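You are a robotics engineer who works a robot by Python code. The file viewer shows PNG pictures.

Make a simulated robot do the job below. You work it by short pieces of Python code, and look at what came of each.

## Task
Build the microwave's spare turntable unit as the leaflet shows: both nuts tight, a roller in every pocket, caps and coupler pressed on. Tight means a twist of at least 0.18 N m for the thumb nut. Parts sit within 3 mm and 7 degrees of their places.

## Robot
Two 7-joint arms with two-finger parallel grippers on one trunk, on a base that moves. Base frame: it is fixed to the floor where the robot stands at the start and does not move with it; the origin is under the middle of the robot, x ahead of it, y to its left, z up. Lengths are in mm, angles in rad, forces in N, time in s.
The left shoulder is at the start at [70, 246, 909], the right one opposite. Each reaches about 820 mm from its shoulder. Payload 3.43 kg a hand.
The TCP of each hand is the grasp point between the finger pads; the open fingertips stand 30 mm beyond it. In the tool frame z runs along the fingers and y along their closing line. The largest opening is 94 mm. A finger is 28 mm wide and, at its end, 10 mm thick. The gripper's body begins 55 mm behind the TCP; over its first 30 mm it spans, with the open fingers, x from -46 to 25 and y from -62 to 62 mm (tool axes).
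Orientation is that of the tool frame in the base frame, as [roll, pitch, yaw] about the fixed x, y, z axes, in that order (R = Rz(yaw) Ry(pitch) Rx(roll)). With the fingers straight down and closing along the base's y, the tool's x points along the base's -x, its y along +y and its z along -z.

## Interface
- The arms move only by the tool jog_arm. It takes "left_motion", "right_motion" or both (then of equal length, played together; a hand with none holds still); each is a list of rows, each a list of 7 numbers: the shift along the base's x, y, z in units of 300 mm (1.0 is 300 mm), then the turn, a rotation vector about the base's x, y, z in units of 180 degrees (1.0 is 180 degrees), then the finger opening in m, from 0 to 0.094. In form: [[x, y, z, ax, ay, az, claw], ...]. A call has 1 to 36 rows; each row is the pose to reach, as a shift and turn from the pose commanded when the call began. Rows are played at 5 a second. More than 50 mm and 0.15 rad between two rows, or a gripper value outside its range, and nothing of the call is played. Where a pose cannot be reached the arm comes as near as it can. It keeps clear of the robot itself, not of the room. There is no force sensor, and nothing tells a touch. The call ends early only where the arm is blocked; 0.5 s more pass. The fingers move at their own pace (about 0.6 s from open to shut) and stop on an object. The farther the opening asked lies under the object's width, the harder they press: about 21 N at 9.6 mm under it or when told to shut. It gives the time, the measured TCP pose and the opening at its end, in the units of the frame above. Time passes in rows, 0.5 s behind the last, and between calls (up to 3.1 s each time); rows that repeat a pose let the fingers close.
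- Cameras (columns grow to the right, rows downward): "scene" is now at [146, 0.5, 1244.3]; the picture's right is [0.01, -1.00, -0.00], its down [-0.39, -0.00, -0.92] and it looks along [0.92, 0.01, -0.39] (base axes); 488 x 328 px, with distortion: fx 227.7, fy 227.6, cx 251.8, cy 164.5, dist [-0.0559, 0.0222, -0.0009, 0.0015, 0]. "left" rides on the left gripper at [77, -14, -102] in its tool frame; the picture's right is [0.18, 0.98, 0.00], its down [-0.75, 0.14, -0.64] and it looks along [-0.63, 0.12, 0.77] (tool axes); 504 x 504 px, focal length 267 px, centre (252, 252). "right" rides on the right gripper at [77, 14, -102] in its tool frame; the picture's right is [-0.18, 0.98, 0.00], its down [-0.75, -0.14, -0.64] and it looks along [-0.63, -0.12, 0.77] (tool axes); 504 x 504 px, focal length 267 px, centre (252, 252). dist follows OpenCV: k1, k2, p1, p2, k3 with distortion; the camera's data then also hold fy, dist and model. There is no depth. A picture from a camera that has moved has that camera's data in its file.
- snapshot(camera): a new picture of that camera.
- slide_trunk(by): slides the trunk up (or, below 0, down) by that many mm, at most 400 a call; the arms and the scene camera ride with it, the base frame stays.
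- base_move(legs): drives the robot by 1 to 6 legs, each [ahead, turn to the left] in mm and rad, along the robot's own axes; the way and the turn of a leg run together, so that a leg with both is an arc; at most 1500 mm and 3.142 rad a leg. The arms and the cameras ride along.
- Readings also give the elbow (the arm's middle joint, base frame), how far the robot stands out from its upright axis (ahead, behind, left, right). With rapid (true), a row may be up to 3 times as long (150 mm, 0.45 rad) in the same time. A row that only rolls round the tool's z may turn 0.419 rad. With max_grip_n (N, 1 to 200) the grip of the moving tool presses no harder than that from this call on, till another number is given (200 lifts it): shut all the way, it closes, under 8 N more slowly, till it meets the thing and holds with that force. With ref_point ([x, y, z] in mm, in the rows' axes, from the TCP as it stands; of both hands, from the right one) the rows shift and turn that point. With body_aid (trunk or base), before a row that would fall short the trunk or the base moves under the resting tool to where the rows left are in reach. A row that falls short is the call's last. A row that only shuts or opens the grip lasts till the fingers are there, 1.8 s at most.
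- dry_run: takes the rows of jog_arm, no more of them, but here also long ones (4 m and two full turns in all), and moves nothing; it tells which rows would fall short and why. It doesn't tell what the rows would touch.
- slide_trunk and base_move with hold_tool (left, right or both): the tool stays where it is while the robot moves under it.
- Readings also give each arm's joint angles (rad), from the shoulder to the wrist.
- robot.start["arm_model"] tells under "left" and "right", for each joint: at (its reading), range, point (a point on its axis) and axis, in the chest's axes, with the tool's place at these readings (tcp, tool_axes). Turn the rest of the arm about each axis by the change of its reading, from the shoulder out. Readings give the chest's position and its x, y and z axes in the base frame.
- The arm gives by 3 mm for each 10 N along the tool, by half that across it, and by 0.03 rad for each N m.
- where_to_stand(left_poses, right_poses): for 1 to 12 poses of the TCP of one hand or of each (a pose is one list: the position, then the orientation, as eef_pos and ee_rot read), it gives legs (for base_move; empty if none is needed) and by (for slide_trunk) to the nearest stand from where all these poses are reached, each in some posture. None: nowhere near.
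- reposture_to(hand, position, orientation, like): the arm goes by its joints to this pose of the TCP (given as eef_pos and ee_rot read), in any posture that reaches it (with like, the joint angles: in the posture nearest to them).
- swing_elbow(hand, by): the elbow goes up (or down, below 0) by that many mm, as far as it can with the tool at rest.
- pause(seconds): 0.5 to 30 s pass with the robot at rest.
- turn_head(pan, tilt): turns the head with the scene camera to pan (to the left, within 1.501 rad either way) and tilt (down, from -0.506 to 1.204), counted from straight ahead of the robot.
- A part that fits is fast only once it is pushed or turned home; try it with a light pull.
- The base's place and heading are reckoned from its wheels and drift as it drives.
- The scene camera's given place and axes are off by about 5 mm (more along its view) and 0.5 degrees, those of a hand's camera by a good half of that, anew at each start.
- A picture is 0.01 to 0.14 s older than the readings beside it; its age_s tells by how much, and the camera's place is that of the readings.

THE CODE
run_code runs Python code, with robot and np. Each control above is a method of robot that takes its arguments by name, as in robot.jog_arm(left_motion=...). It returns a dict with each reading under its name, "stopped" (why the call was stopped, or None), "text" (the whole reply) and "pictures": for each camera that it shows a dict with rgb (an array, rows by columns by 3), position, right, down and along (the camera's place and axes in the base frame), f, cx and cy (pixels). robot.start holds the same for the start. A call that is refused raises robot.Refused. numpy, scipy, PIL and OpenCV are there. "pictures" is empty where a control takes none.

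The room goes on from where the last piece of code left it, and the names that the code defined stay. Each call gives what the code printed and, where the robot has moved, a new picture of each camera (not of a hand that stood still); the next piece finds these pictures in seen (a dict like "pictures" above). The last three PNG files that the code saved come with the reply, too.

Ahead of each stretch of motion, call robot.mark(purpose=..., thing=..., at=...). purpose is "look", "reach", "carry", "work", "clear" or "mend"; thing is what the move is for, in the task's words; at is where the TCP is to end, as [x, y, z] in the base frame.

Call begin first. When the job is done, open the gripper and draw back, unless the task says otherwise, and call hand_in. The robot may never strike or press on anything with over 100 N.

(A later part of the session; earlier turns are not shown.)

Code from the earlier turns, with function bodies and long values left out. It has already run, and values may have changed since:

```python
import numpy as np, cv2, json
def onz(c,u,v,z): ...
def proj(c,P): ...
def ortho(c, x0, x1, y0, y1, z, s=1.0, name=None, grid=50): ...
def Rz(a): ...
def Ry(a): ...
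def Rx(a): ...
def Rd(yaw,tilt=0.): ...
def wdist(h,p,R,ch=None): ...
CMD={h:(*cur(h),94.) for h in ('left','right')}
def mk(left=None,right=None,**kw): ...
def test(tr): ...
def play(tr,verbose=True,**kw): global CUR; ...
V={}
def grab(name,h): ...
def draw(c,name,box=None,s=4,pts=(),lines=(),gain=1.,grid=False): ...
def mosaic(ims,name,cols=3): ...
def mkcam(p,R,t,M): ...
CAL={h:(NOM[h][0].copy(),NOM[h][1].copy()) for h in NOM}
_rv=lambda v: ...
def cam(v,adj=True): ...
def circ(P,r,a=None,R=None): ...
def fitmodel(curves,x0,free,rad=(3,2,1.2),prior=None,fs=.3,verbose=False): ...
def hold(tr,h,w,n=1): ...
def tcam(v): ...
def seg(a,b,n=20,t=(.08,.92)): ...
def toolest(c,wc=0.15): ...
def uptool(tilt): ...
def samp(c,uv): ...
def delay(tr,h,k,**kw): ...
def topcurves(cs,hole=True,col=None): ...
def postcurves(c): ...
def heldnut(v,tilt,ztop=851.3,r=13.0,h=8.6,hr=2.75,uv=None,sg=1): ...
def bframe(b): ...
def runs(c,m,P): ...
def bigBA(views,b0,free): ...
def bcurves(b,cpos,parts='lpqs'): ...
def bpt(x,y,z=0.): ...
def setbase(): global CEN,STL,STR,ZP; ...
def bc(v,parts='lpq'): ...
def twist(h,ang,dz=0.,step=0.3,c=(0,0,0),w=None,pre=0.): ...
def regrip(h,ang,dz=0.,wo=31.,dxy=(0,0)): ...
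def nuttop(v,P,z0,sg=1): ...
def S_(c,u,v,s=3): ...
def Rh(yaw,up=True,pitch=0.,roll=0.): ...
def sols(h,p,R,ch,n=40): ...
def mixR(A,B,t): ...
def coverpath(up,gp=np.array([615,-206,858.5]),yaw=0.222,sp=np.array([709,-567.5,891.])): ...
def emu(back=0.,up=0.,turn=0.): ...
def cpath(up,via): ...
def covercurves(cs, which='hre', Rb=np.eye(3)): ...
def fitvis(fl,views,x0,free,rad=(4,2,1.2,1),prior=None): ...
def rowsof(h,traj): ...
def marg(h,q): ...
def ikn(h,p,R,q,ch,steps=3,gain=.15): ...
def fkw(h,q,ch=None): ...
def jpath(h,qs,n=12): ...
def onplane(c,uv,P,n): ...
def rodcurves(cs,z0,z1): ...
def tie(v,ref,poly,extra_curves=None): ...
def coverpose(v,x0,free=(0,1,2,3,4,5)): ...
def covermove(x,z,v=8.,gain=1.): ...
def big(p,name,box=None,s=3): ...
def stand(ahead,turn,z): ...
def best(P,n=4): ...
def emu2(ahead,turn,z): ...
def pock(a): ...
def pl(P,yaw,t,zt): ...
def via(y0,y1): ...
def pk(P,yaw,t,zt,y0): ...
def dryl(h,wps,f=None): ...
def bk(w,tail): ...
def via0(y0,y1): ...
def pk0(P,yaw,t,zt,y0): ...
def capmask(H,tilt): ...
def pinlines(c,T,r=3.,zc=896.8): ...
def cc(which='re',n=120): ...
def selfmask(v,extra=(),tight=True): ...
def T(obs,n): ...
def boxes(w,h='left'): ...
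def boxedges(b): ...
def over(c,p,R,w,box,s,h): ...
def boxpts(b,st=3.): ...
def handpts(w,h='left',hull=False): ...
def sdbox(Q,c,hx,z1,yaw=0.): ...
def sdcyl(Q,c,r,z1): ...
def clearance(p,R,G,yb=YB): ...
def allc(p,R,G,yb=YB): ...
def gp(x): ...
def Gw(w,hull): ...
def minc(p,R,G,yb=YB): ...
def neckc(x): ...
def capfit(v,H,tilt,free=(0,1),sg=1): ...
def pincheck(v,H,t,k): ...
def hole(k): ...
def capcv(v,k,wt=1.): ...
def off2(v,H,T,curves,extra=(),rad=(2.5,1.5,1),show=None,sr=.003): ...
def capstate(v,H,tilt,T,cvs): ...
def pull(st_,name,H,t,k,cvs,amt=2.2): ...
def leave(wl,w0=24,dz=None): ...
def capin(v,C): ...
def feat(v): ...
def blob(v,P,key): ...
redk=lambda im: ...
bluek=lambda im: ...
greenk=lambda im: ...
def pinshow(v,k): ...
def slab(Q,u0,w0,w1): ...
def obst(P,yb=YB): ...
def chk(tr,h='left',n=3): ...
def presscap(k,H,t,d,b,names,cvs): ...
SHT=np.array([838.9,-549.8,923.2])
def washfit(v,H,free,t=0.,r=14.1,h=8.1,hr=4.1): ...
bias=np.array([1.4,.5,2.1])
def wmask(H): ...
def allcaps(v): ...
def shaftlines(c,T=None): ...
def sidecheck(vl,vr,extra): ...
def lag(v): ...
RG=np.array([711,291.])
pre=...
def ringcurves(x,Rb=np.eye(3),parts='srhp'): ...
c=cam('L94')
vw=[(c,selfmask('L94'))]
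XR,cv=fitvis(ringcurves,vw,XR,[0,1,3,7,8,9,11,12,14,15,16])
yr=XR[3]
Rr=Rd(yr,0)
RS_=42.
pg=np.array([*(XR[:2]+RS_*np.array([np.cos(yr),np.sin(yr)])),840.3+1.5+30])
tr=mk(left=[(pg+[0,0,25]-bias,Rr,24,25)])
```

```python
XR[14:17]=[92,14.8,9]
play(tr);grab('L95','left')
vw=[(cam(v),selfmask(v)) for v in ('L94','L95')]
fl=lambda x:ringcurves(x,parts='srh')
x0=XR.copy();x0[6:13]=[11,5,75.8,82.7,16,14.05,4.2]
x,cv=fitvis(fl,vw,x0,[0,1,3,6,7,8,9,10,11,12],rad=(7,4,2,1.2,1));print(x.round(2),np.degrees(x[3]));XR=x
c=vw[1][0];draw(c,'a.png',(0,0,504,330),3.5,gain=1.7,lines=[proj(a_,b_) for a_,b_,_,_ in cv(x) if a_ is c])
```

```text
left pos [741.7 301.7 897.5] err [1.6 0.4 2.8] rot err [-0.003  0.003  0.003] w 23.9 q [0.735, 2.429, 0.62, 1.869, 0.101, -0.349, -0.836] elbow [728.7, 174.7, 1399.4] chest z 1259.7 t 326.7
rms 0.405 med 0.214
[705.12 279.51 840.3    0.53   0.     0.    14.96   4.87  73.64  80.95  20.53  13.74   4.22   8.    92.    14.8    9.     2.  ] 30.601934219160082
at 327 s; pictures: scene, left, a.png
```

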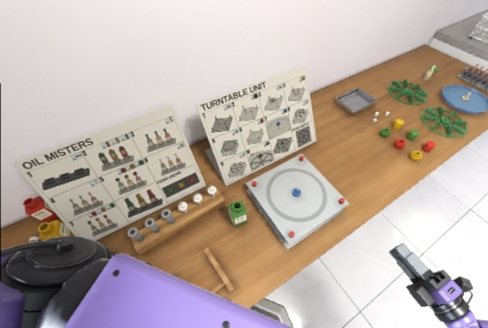

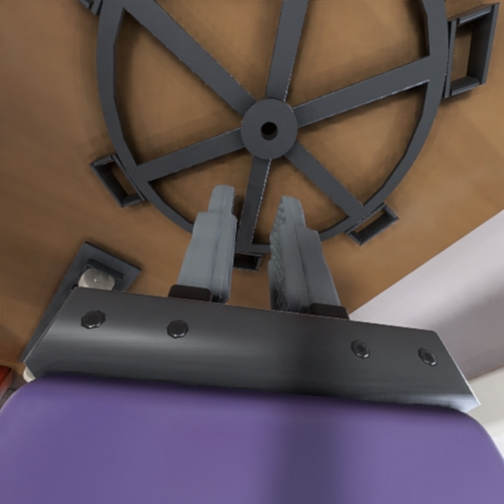

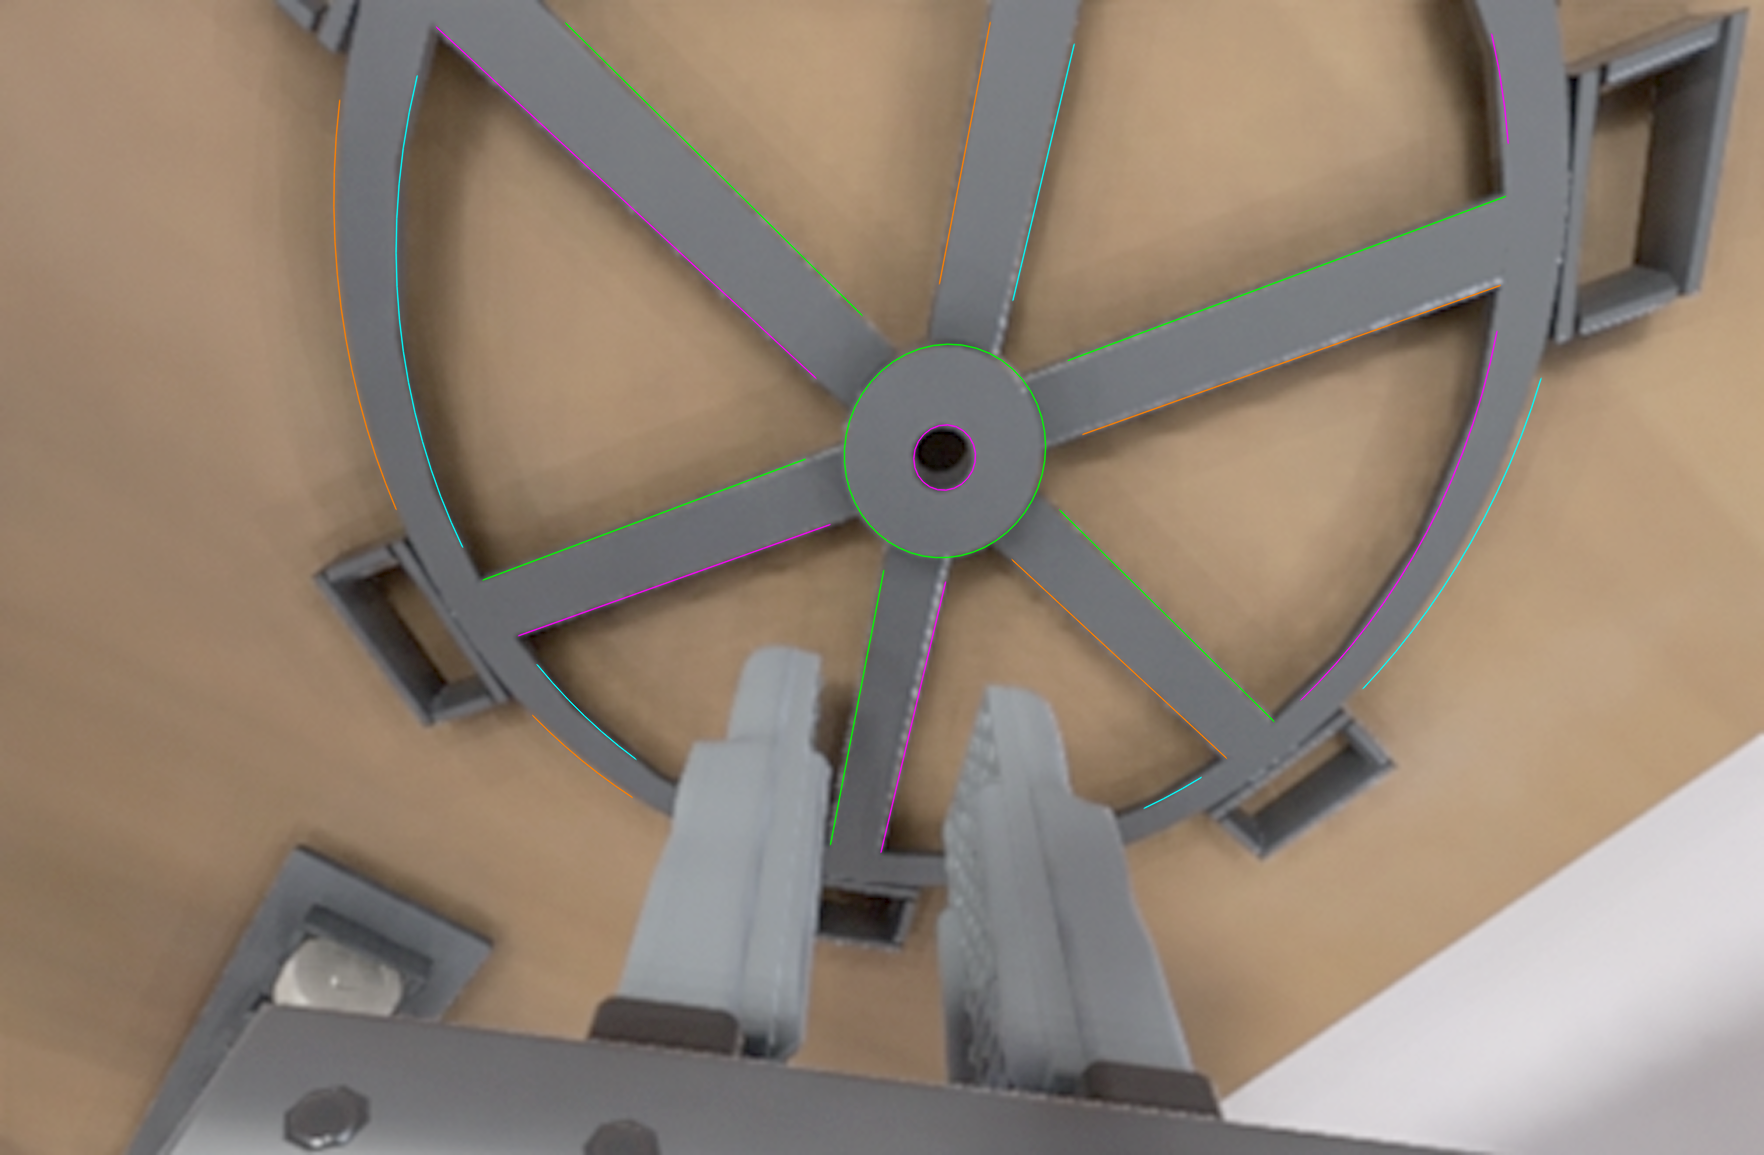

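```python
mosaic([draw(V['L95'],None,(430,0,504,105),9,gain=1.9,grid=True),draw(V['L95'],None,(80,140,160,215),10,gain=1.9,grid=True),draw(V['L95'],None,(335,192,408,252),11,gain=1.9,grid=True),draw(V['L94'],None,(115,85,175,147),13,gain=1.9,grid=True)],'a.png',2)
```

```text
at 327 s; pictures: a.png
```

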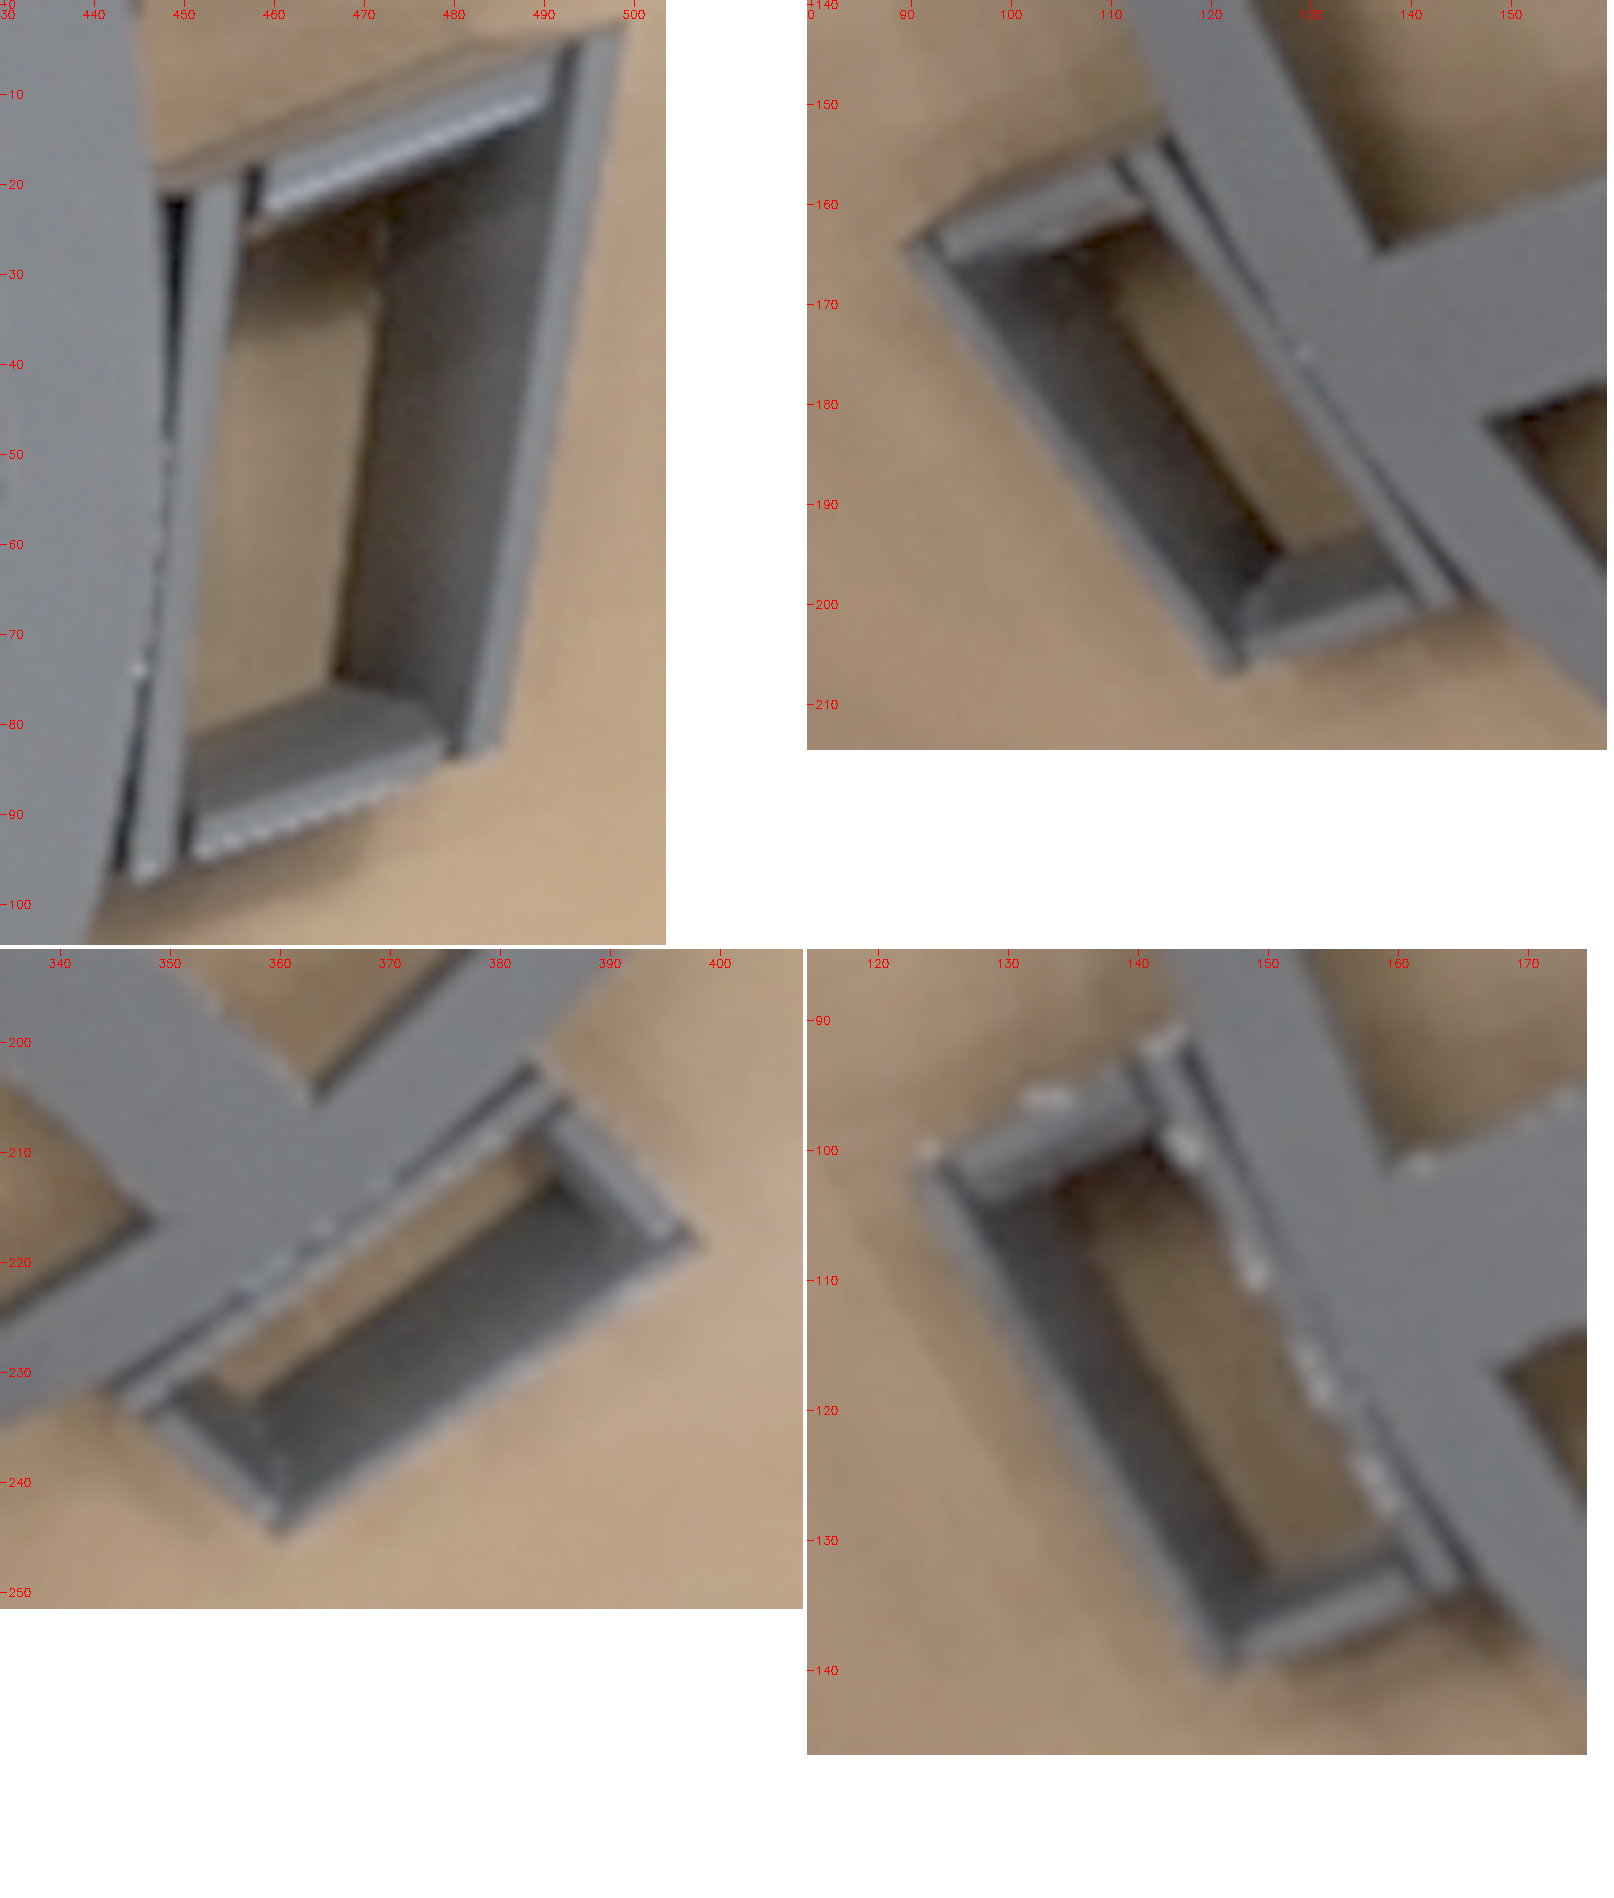

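```python
# 13 h_pocket,14 r of top outer edge,15 top outer half length,16 r of bottom inner edge of outer wall,17 unused
def ringcurves(x,Rb=np.eye(3),parts='shp'):
    R=Rb@Rz(x[3])@Ry(x[4])@Rx(x[5]);P=np.array(x[:3]);W=lambda a:P+np.array(a,float)@R.T;L=[]
    for k in range(6):
        A=Rz(k*np.pi/3)
        if 's' in parts:
            for s in (-1,1): L.append((seg(W(A@[21,s*x[7],x[6]]),W(A@[71,s*x[7],x[6]]),16,(0,1)),1.))
        if 'p' in parts:
            r1,hl=x[14],x[15]
            L.append((seg(W(A@[r1,-hl,x[13]]),W(A@[r1,hl,x[13]]),12),1.))
            for s in (-1,1): L.append((seg(W(A@[r1-14,s*hl,x[13]]),W(A@[r1-3,s*hl,x[13]]),6,(0,1)),.5))
        if 'b' in parts: L.append((seg(W(A@[x[16],-8,0]),W(A@[x[16],8,0]),10),1.))
    if 'h' in parts: L+=[(circ(W([0,0,x[10]]),x[11],np.linspace(0,2*np.pi,48),R),1.),(circ(W([0,0,x[10]]),x[12],np.linspace(0,2*np.pi,24),R),1.5)]
    return L
def bundle(fl,views,x0,free,rad=(4,2,1.2,1),st_=.6,sr=.003,extra=()):
    n=len(x0);base=[toolest(V[v]) for v in views];sel=[]
    def cams(x):
        o=[]
        for i,v in enumerate(views):
            e=x[n+6*i:n+6*i+6];d=mkcam(base[i][0]+e[:3],_rv(e[3:]*1e-3)@base[i][1],*CAL[V[v]['hand']]);d['rgb']=V[v]['rgb'];o.append(d)
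        return o
    X=np.r_[x0,np.zeros(6*len(views))];L0=fl(X[:n])
    for i,c in enumerate(cams(X)):
        m=selfmask(views[i],extra)
        for k,(P,wt) in enumerate(L0):
            for r_ in runs(c,m,P): sel.append((i,k,r_))
    def cv(x): L=fl(x[:n]);cs=cams(x);return [(cs[i],L[k][0][r_],None,L[k][1]) for i,k,r_ in sel]
    pr=lambda x:(x[n:].reshape(-1,6)/([st_]*3+[sr*1e3]*3)).ravel()*2
    X,_=fitmodel(cv,X,list(free)+list(range(n,len(X))),rad=rad,prior=pr,verbose=True)
    for i,v in enumerate(views):
        e=X[n+6*i:n+6*i+6];V[v]['adj']=(base[i][0]+e[:3],_rv(e[3:]*1e-3)@base[i][1]);print(v,e.round(2))
    return X[:n]
c=cam('L95',False);ctr=XR[:2]
for uv,z in (((469,55),840.3),((118.5,181),840.3),((371.5,223),840.3),((492,42),852),((105,186),852),((379,232),852)): print(z,np.linalg.norm(onz(c,*uv,z)[:2]-ctr).round(1),end='; ')
x0=np.array([705.2,280,840.3,XR[3],0,0,12,5,75,82,17,14,4.2,12,100.3,14.3,98.5,0])
fl=lambda x:ringcurves(x,parts='shpb')
x=bundle(fl,['L94','L95'],x0,[0,1,3,6,7,10,11,12,13,14,15,16],rad=(4,3,2,1.2,1));print(x.round(2),np.degrees(x[3]));XR=x
c=cam('L95');draw(c,'a.png',(0,0,504,330),3.5,gain=1.7,lines=[proj(c,P) for P,_ in fl(x) if ((P-c['position'])@c['along']).min()>30])
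```

```text
840.3 97.7; 840.3 98.4; 840.3 99.8; 852 99.1; 852 100.1; 852 99.9; rms 0.335 med 0.168
L94 [ 0.09  0.17  0.08 -2.62  0.06  0.8 ]
L95 [ -1.02  -0.17  -0.18  -0.19 -10.05  -0.84]
[705.12 279.73 840.3    0.53   0.     0.    11.93   4.98  75.    82.    17.77  13.87   4.23  12.61  98.09  12.7   98.04   0.  ] 30.635767317048735
at 327 s; pictures: a.png
```

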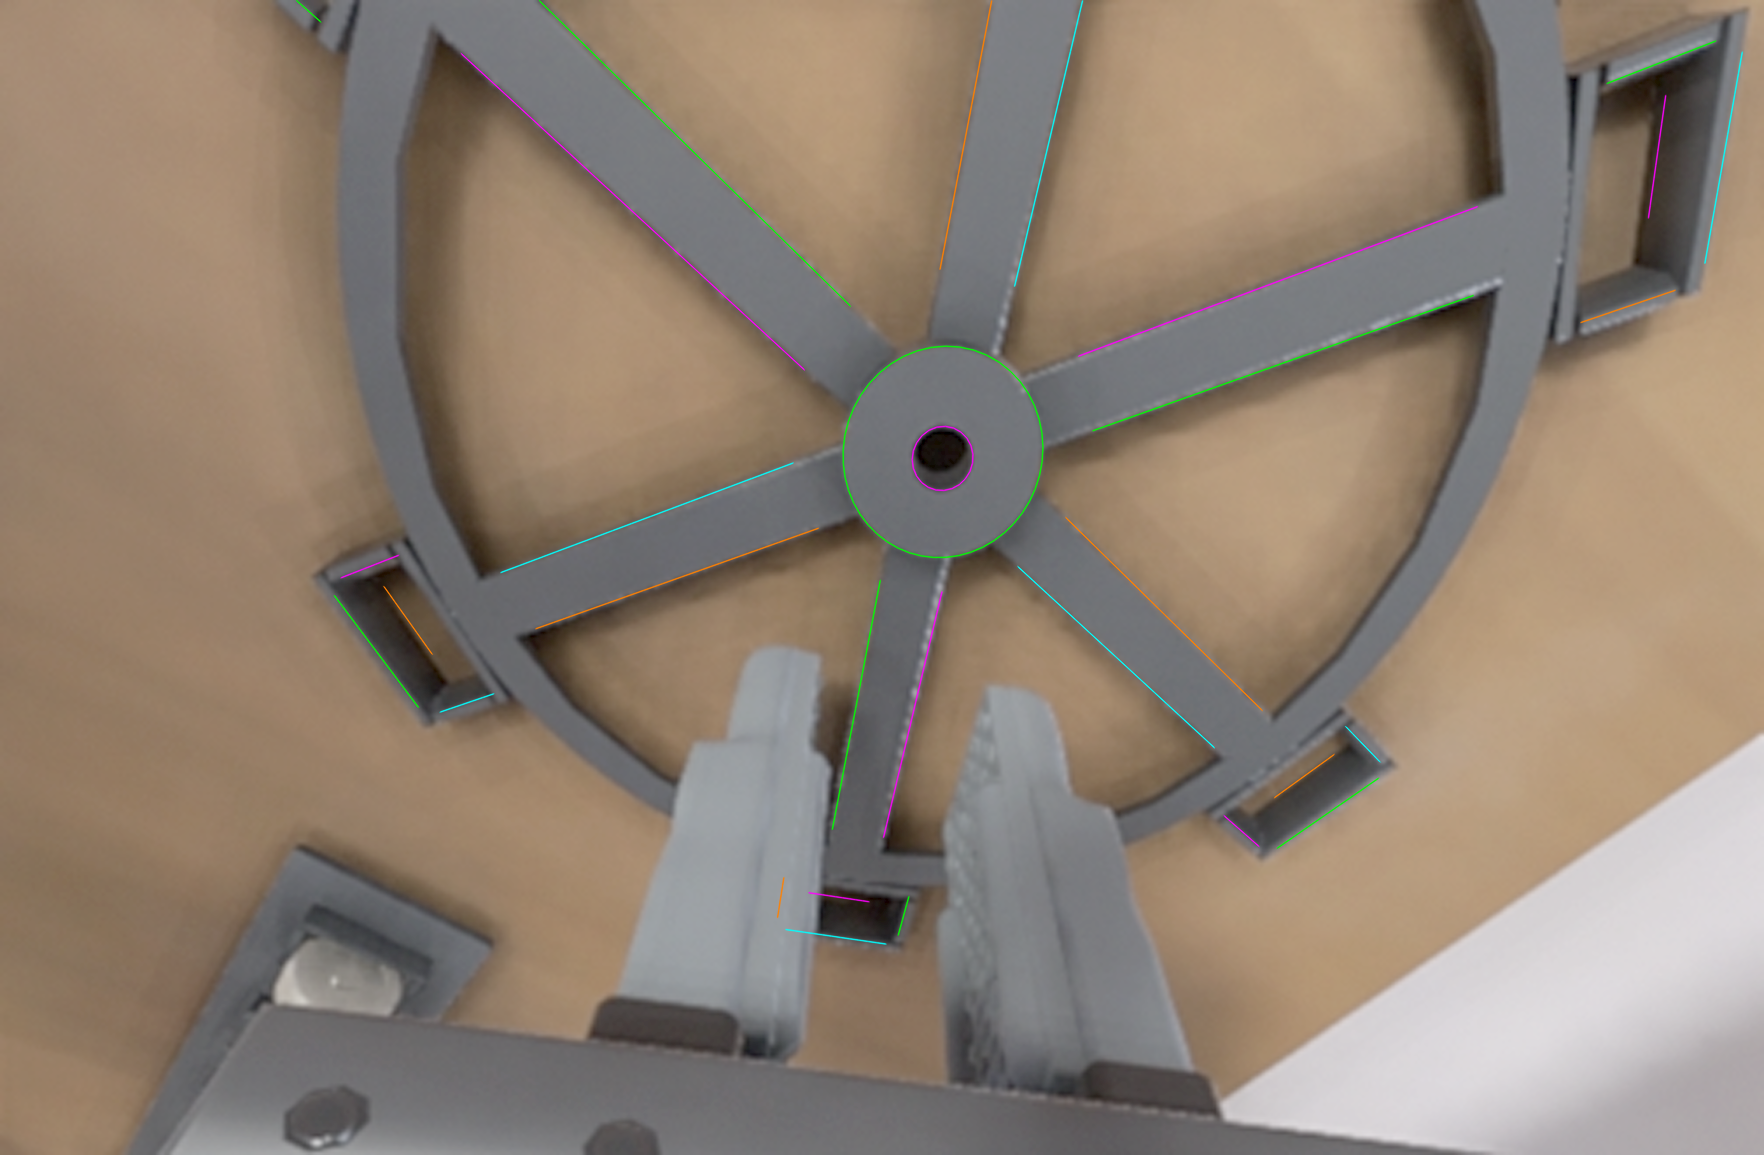

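```python
yr=XR[3];Rr=Rd(yr,0);pg=np.array([*(XR[:2]+RS_*np.array([np.cos(yr),np.sin(yr)])),873.3])
e=V['L95']['adj'][0]-V['L95']['cmd'][0];print(e)
tr=mk(left=[(pg-[1.,.3,2.4],Rr,20,10)]);tr=hold(tr,'left',0);print(test(tr))
play(tr);grab('L96','left')
fl=lambda x:ringcurves(x,parts='sh')
V['L96'].pop('adj',None);x,cv=fitvis(fl,[(cam('L96'),selfmask('L96'))],XR,range(6),rad=(4,2,1.2,1));print(x[:6].round(3),np.degrees(x[3]))
c=cam('L96');draw(c,'a.png',(0,0,504,330),3.5,gain=1.7,lines=[proj(a_,b_) for a_,b_,_,_ in cv(x)])
```

```text
[0.67  0.062 2.377]
(6, 'every row is in reach')
left pos [741.6 301.  873.1] err [1.3 0.2 2.2] rot err [-0.002  0.001  0.002] w 9.2 q [0.819, 2.386, 0.564, 1.826, 0.094, -0.311, -0.848] elbow [729.9, 185.4, 1375.4] chest z 1259.7 t 328.6
rms 0.347 med 0.151
[705.947 279.736 839.128   0.536  -0.005   0.011] 30.70843409159866
at 329 s; pictures: scene, left, a.png
```

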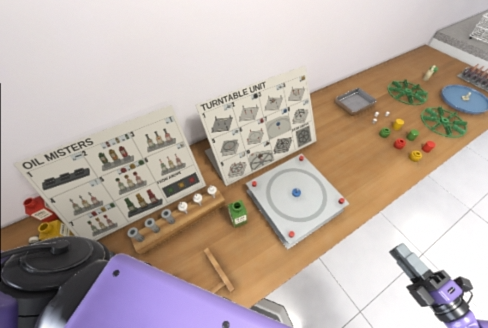

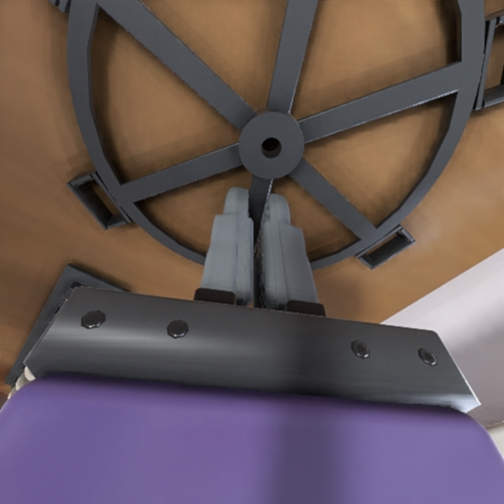

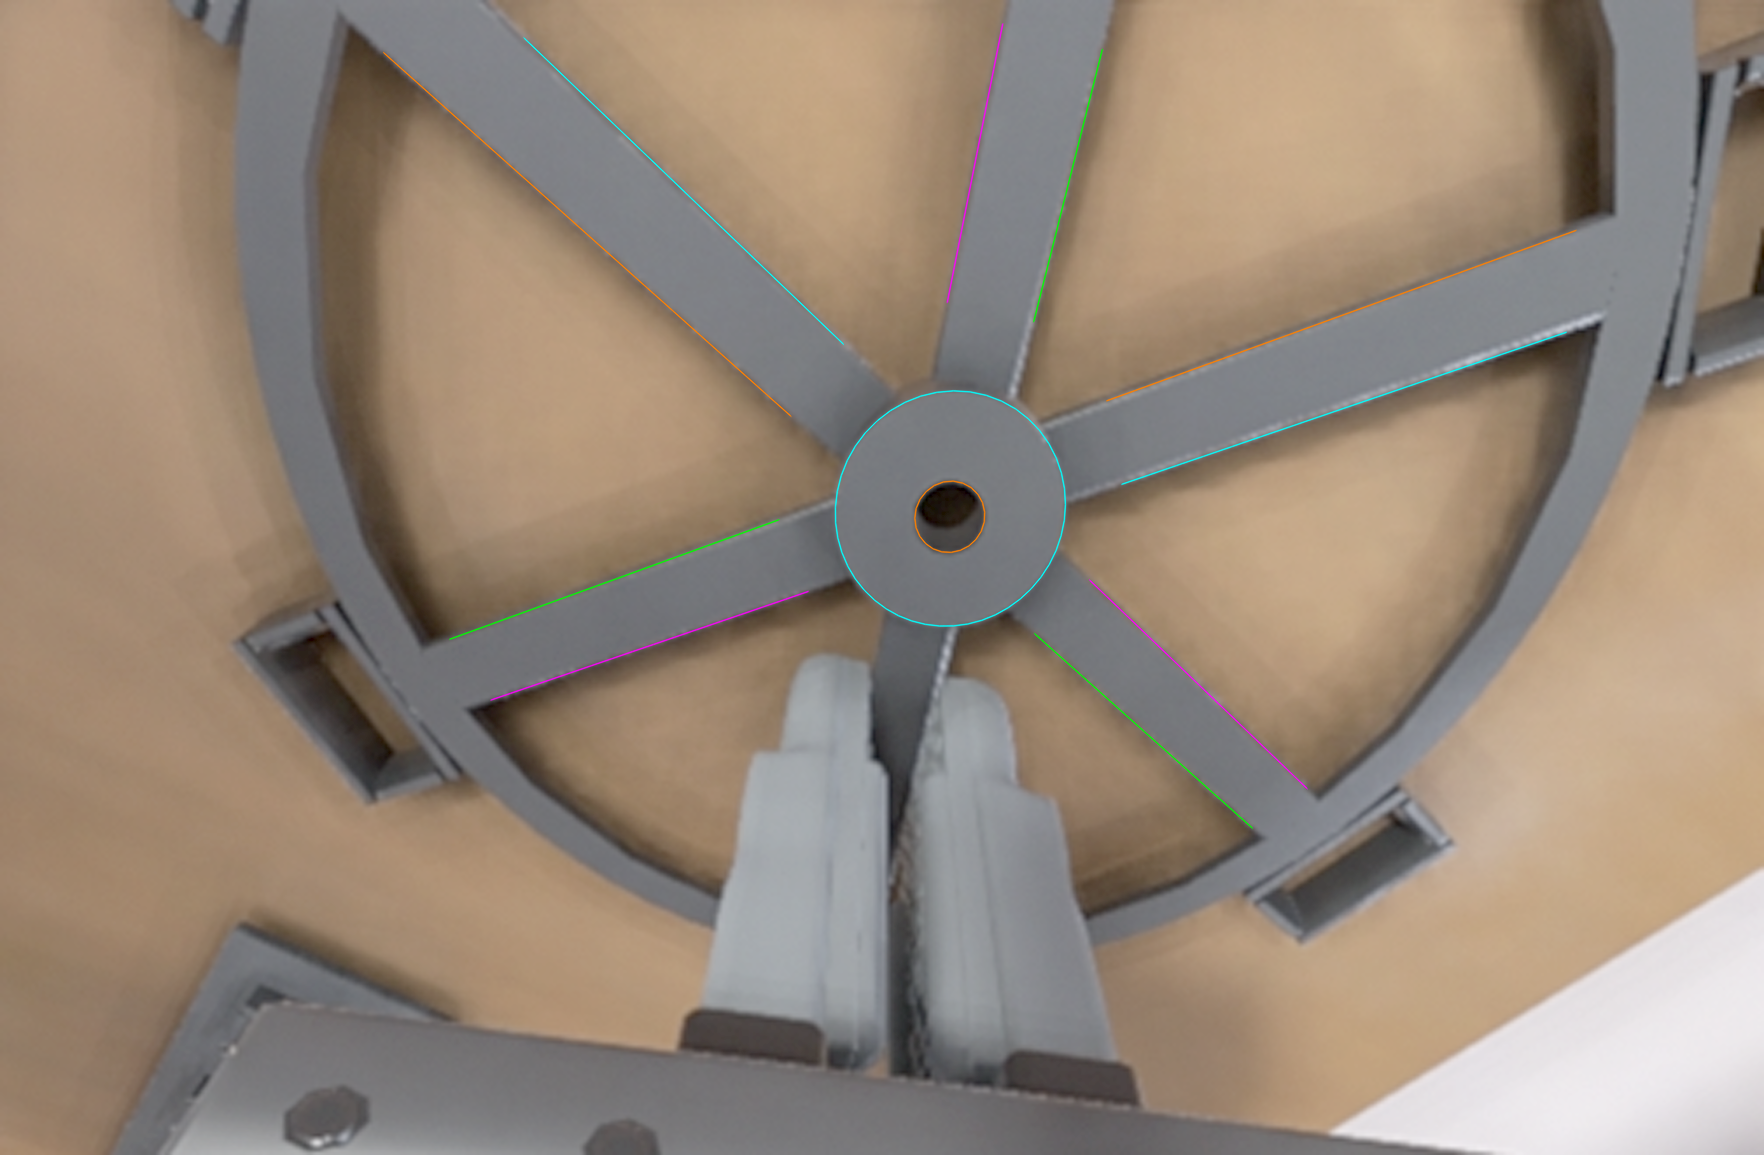

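```python
p,R=toolest(V['L96']);HR=R.T@(onz(cam('L96',False),*proj(c,np.array([x[:3]+Rz(x[3])@Ry(x[4])@Rx(x[5])@[0,0,x[10]]]*2))[0],857.5)-p);print(HR,'ring yaw in hand',x[3]-np.arctan2(-R[1,0],-R[0,0]))
GR=dict(Gw(10,True));GR['ring']=np.vstack([circ(HR+[0,0,z],r) for z in (5,18) for r in (50,80,102)])
def chkG(tr,G,n=4): return sorted([(allc(p_,R_,G)[0],i) for i,(p_,R_,w_) in enumerate(tr['left'])])[:n]
RP=Rd(.132+np.pi/2-2*np.pi/3,0);ph=SHT+[0,0,10+12]-RP@HR-bias;p,R,w=CMD['left']
for m1,m2,m3 in (((850,275,965),(925,235,995),(988,60,1030)),((860,280,960),(935,240,990),(992,65,1025))):
    wl=[(p+[2,0,30],R,0,22),(m1,Rd(.45,0),0),(m2,Rd(.3,0),0),(m3,Rd(.05,0),0),((990,-130,1050),Rd(-.15,0),0),((935,-340,1045),Rd(-.3,0),0),(ph+[10,45,40],RP,0),(ph,RP,0,22)]
    tr=mk(left=wl,vmax=42);print(test(tr),chkG(tr,GR))
```

```text
[41.617 -0.217 15.664] ring yaw in hand -0.0010201064743997623
(31, 'left hand would fall short: row 10, 11, 12, 13, 14, 15, 16 (row 10: joint 2 at its end (1 is at the shoulder); short by 26.0 mm and 0.035 rad; another posture of the arm reaches the last pose; with body_aid the robot looks for a place from which the rows are in reach)') [((16.5, 'ring', 'leaf'), 11), ((18.5, 'ring', 'leaf'), 12), ((18.6, 'ring', 'leaf'), 10), ((24.2, 'ring', 'leaf'), 13)]
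(31, 'every row is in reach') [((9.6, 'ring', 'leaf'), 11), ((10.6, 'ring', 'leaf'), 10), ((12.7, 'ring', 'leaf'), 12), ((17.1, 'ring', 'leaf'), 9)]
at 329 s; pictures: scene
```

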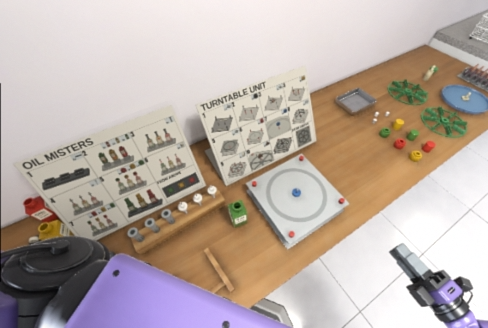

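```python
for t,m1,m2,m3,m4 in ((-.25,(830,270,965),(900,220,1005),(950,60,1040),(955,-130,1050)),(-.3,(830,275,960),(900,225,1000),(950,65,1035),(955,-130,1050))):
    wl=[(p+[2,0,30],R,0,22),(m1,Rd(.45,t*.5),0),(m2,Rd(.3,t),0),(m3,Rd(.05,t),0),(m4,Rd(-.15,t),0),((920,-340,1040),Rd(-.3,t*.5),0),(ph+[10,45,40],RP,0),(ph,RP,0,22)]
    tr=mk(left=wl,vmax=42);print(test(tr),chkG(tr,GR),[round(wdist('left',a_[0],a_[1])) for a_ in tr['left'][6:20]])
```

```text
(30, 'every row is in reach') [((29.4, 'ring', 'green'), 24), ((32.7, 'ring', 'green'), 25), ((35.8, 'ring', 'pumps'), 23), ((39.8, 'ring', 'pumps'), 22)] [398, 388, 370, 352, 338, 326, 314, 307, 305, 307, 310, 314, 323, 337]
(30, 'every row is in reach') [((29.9, 'ring', 'green'), 24), ((32.7, 'ring', 'green'), 25), ((36.0, 'ring', 'pumps'), 23), ((39.4, 'ring', 'yel'), 8)] [409, 399, 380, 362, 348, 336, 324, 316, 314, 316, 319, 322, 330, 342]
at 329 s; pictures: scene
```

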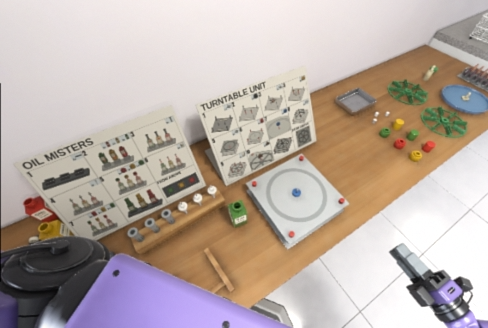

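```python
wl[-2]=(ph+[6,28,50],RP,0);tr=mk(left=wl,vmax=42);t_=test(tr);print(t_,chkG(tr,GR));assert 'every' in t_[1]
robot.mark(purpose='carry',thing='roller ring',at=[float(x) for x in ph-[0,0,30]])
play(tr);grab('L97','left');grab('R60','right');v='L97'
def ringin(v,x0=None,show=None):
    """ring pose in the tool frame"""
    tc=tcam(v);U=uptool(0);fl=lambda x:ringcurves(x,Rb=U,parts='sh')
    if x0 is None: x0=XR.copy();x0[:3]=HR+[0,0,XR[10]];x0[3:6]=0
    x,cv=fitvis(fl,[(tc,selfmask(v))],x0,range(6),rad=(4,2,1.2,1));Rm=U@Rz(x[3])@Ry(x[4])@Rx(x[5]);print('hub top in tool',(x[:3]+Rm@[0,0,x[10]]).round(2),'yaw pitch roll',x[3:6].round(4))
    if show: draw(tc,show,(0,0,504,330),3.3,gain=1.3,lines=[proj(a_,b_) for a_,b_,_,_ in cv(x)])
    return x,Rm
x96,_=ringin('L96');x97,Rm=ringin('L97',show='a.png')
```

```text
(30, 'every row is in reach') [((38.6, 'ring', 'green'), 24), ((39.4, 'ring', 'yel'), 8), ((42.5, 'ring', 'pumps'), 10), ((42.9, 'ring', 'pumps'), 22)]
left pos [ 877.3 -567.5  962.4] err [ 1.3 -1.5  3.6] rot err [-0.001  0.     0.002] w 9.2 q [1.08, 0.23, 1.95, 1.304, -1.408, -2.051, 2.039] elbow [909.0, -232.3, 1132.8] chest z 1259.3 t 335.2
rms 0.347 med 0.151
hub top in tool [41.43 -0.14 16.27] yaw pitch roll [-0.001 -0.008  0.012]
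rms 0.429 med 0.144
hub top in tool [42.27 -0.33 14.66] yaw pitch roll [-0.004 -0.002 -0.003]
at 335 s; pictures: scene, left, a.png
```

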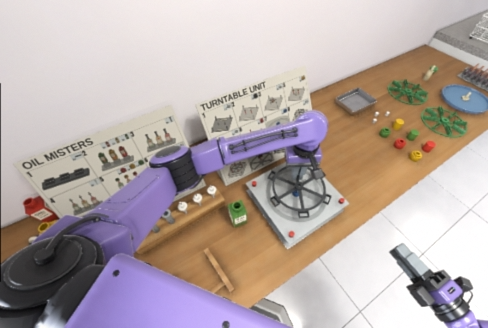

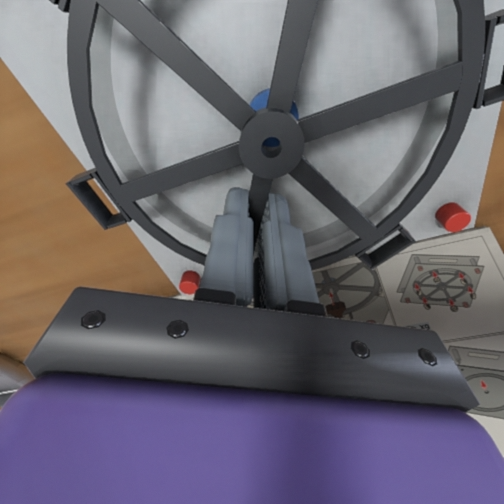

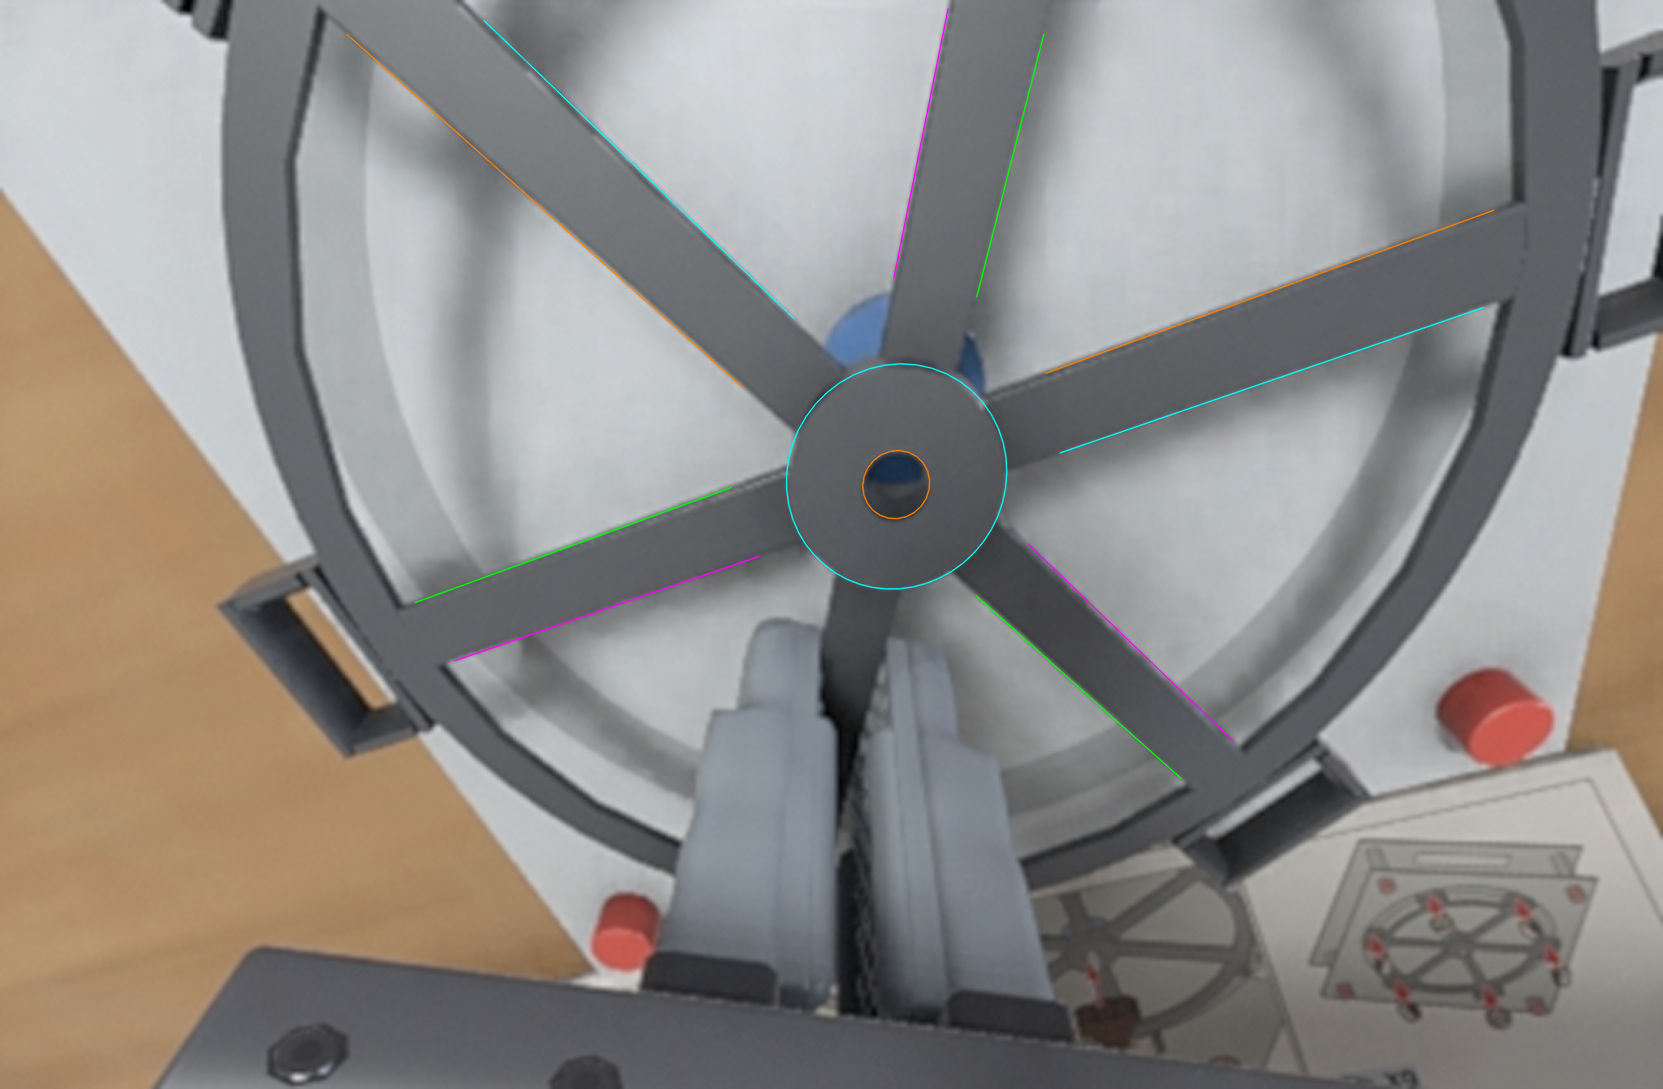

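```python
HR=np.array([41.9,-.25,15.8])
def ringmask(H,Rm):
    P=H-Rm@[0,0,XR[10]];W=lambda a:P+np.array(a,float)@Rm.T;o=[np.vstack([circ(W([0,0,z]),14.5,R=Rm) for z in (7,18)])]
    for k in range(6):
        A=Rz(k*np.pi/3);o.append(W(np.array([[a,b,z] for a in(10,78) for b in(-5.3,5.3) for z in(6,12.3)])@A.T));o.append(W(np.array([[a,b,z] for a in(82,101) for b in(-15,15) for z in(0,13)])@A.T))
    for k in range(36):
        o.append(W([[r*np.cos(a),r*np.sin(a),z] for r in(74,83) for a in np.radians([k*10,k*10+10]) for z in(6,12.3)]))
    return o
mr=ringmask(HR,Rm);wcv2=[(circ([*SHT[:2],905],14.1),None,.3)]
d=off2(v,HR,SHT+[0,0,10],cc('re')+allcaps(v),mr,rad=(3,2,1.2,1),show='b.png')
p,R=V[v]['adj'];Pw=p+R@HR;print('ring yaw',np.arctan2(-R[1,0],-R[0,0])+x97[3]-(.132-np.pi/6))
V['R60']['adj']=V['R53']['adj'];r_=cam('R60');uv=proj(r_,np.array([SHT]*2))[0];b=(uv[0]-34,uv[1]-30,uv[0]+24,uv[1]+30)
mosaic([draw(r_,None,b,14,gain=1.5),draw(r_,None,b,14,gain=1.5,lines=shaftlines(r_)+[proj(r_,circ(Pw-[0,0,z],14)) for z in (0,10)])],'a.png',2)
```

```text
rms 0.255 med 0.121
L97 track [ 0.34  0.02 -0.57 -1.42  1.21  5.48] 213 adj-cmd [ 1.7  -1.62  2.68] to go [  0.11   2.35 -12.47]
ring yaw 0.0035040469440076882
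at 335 s; pictures: b.png, a.png
```

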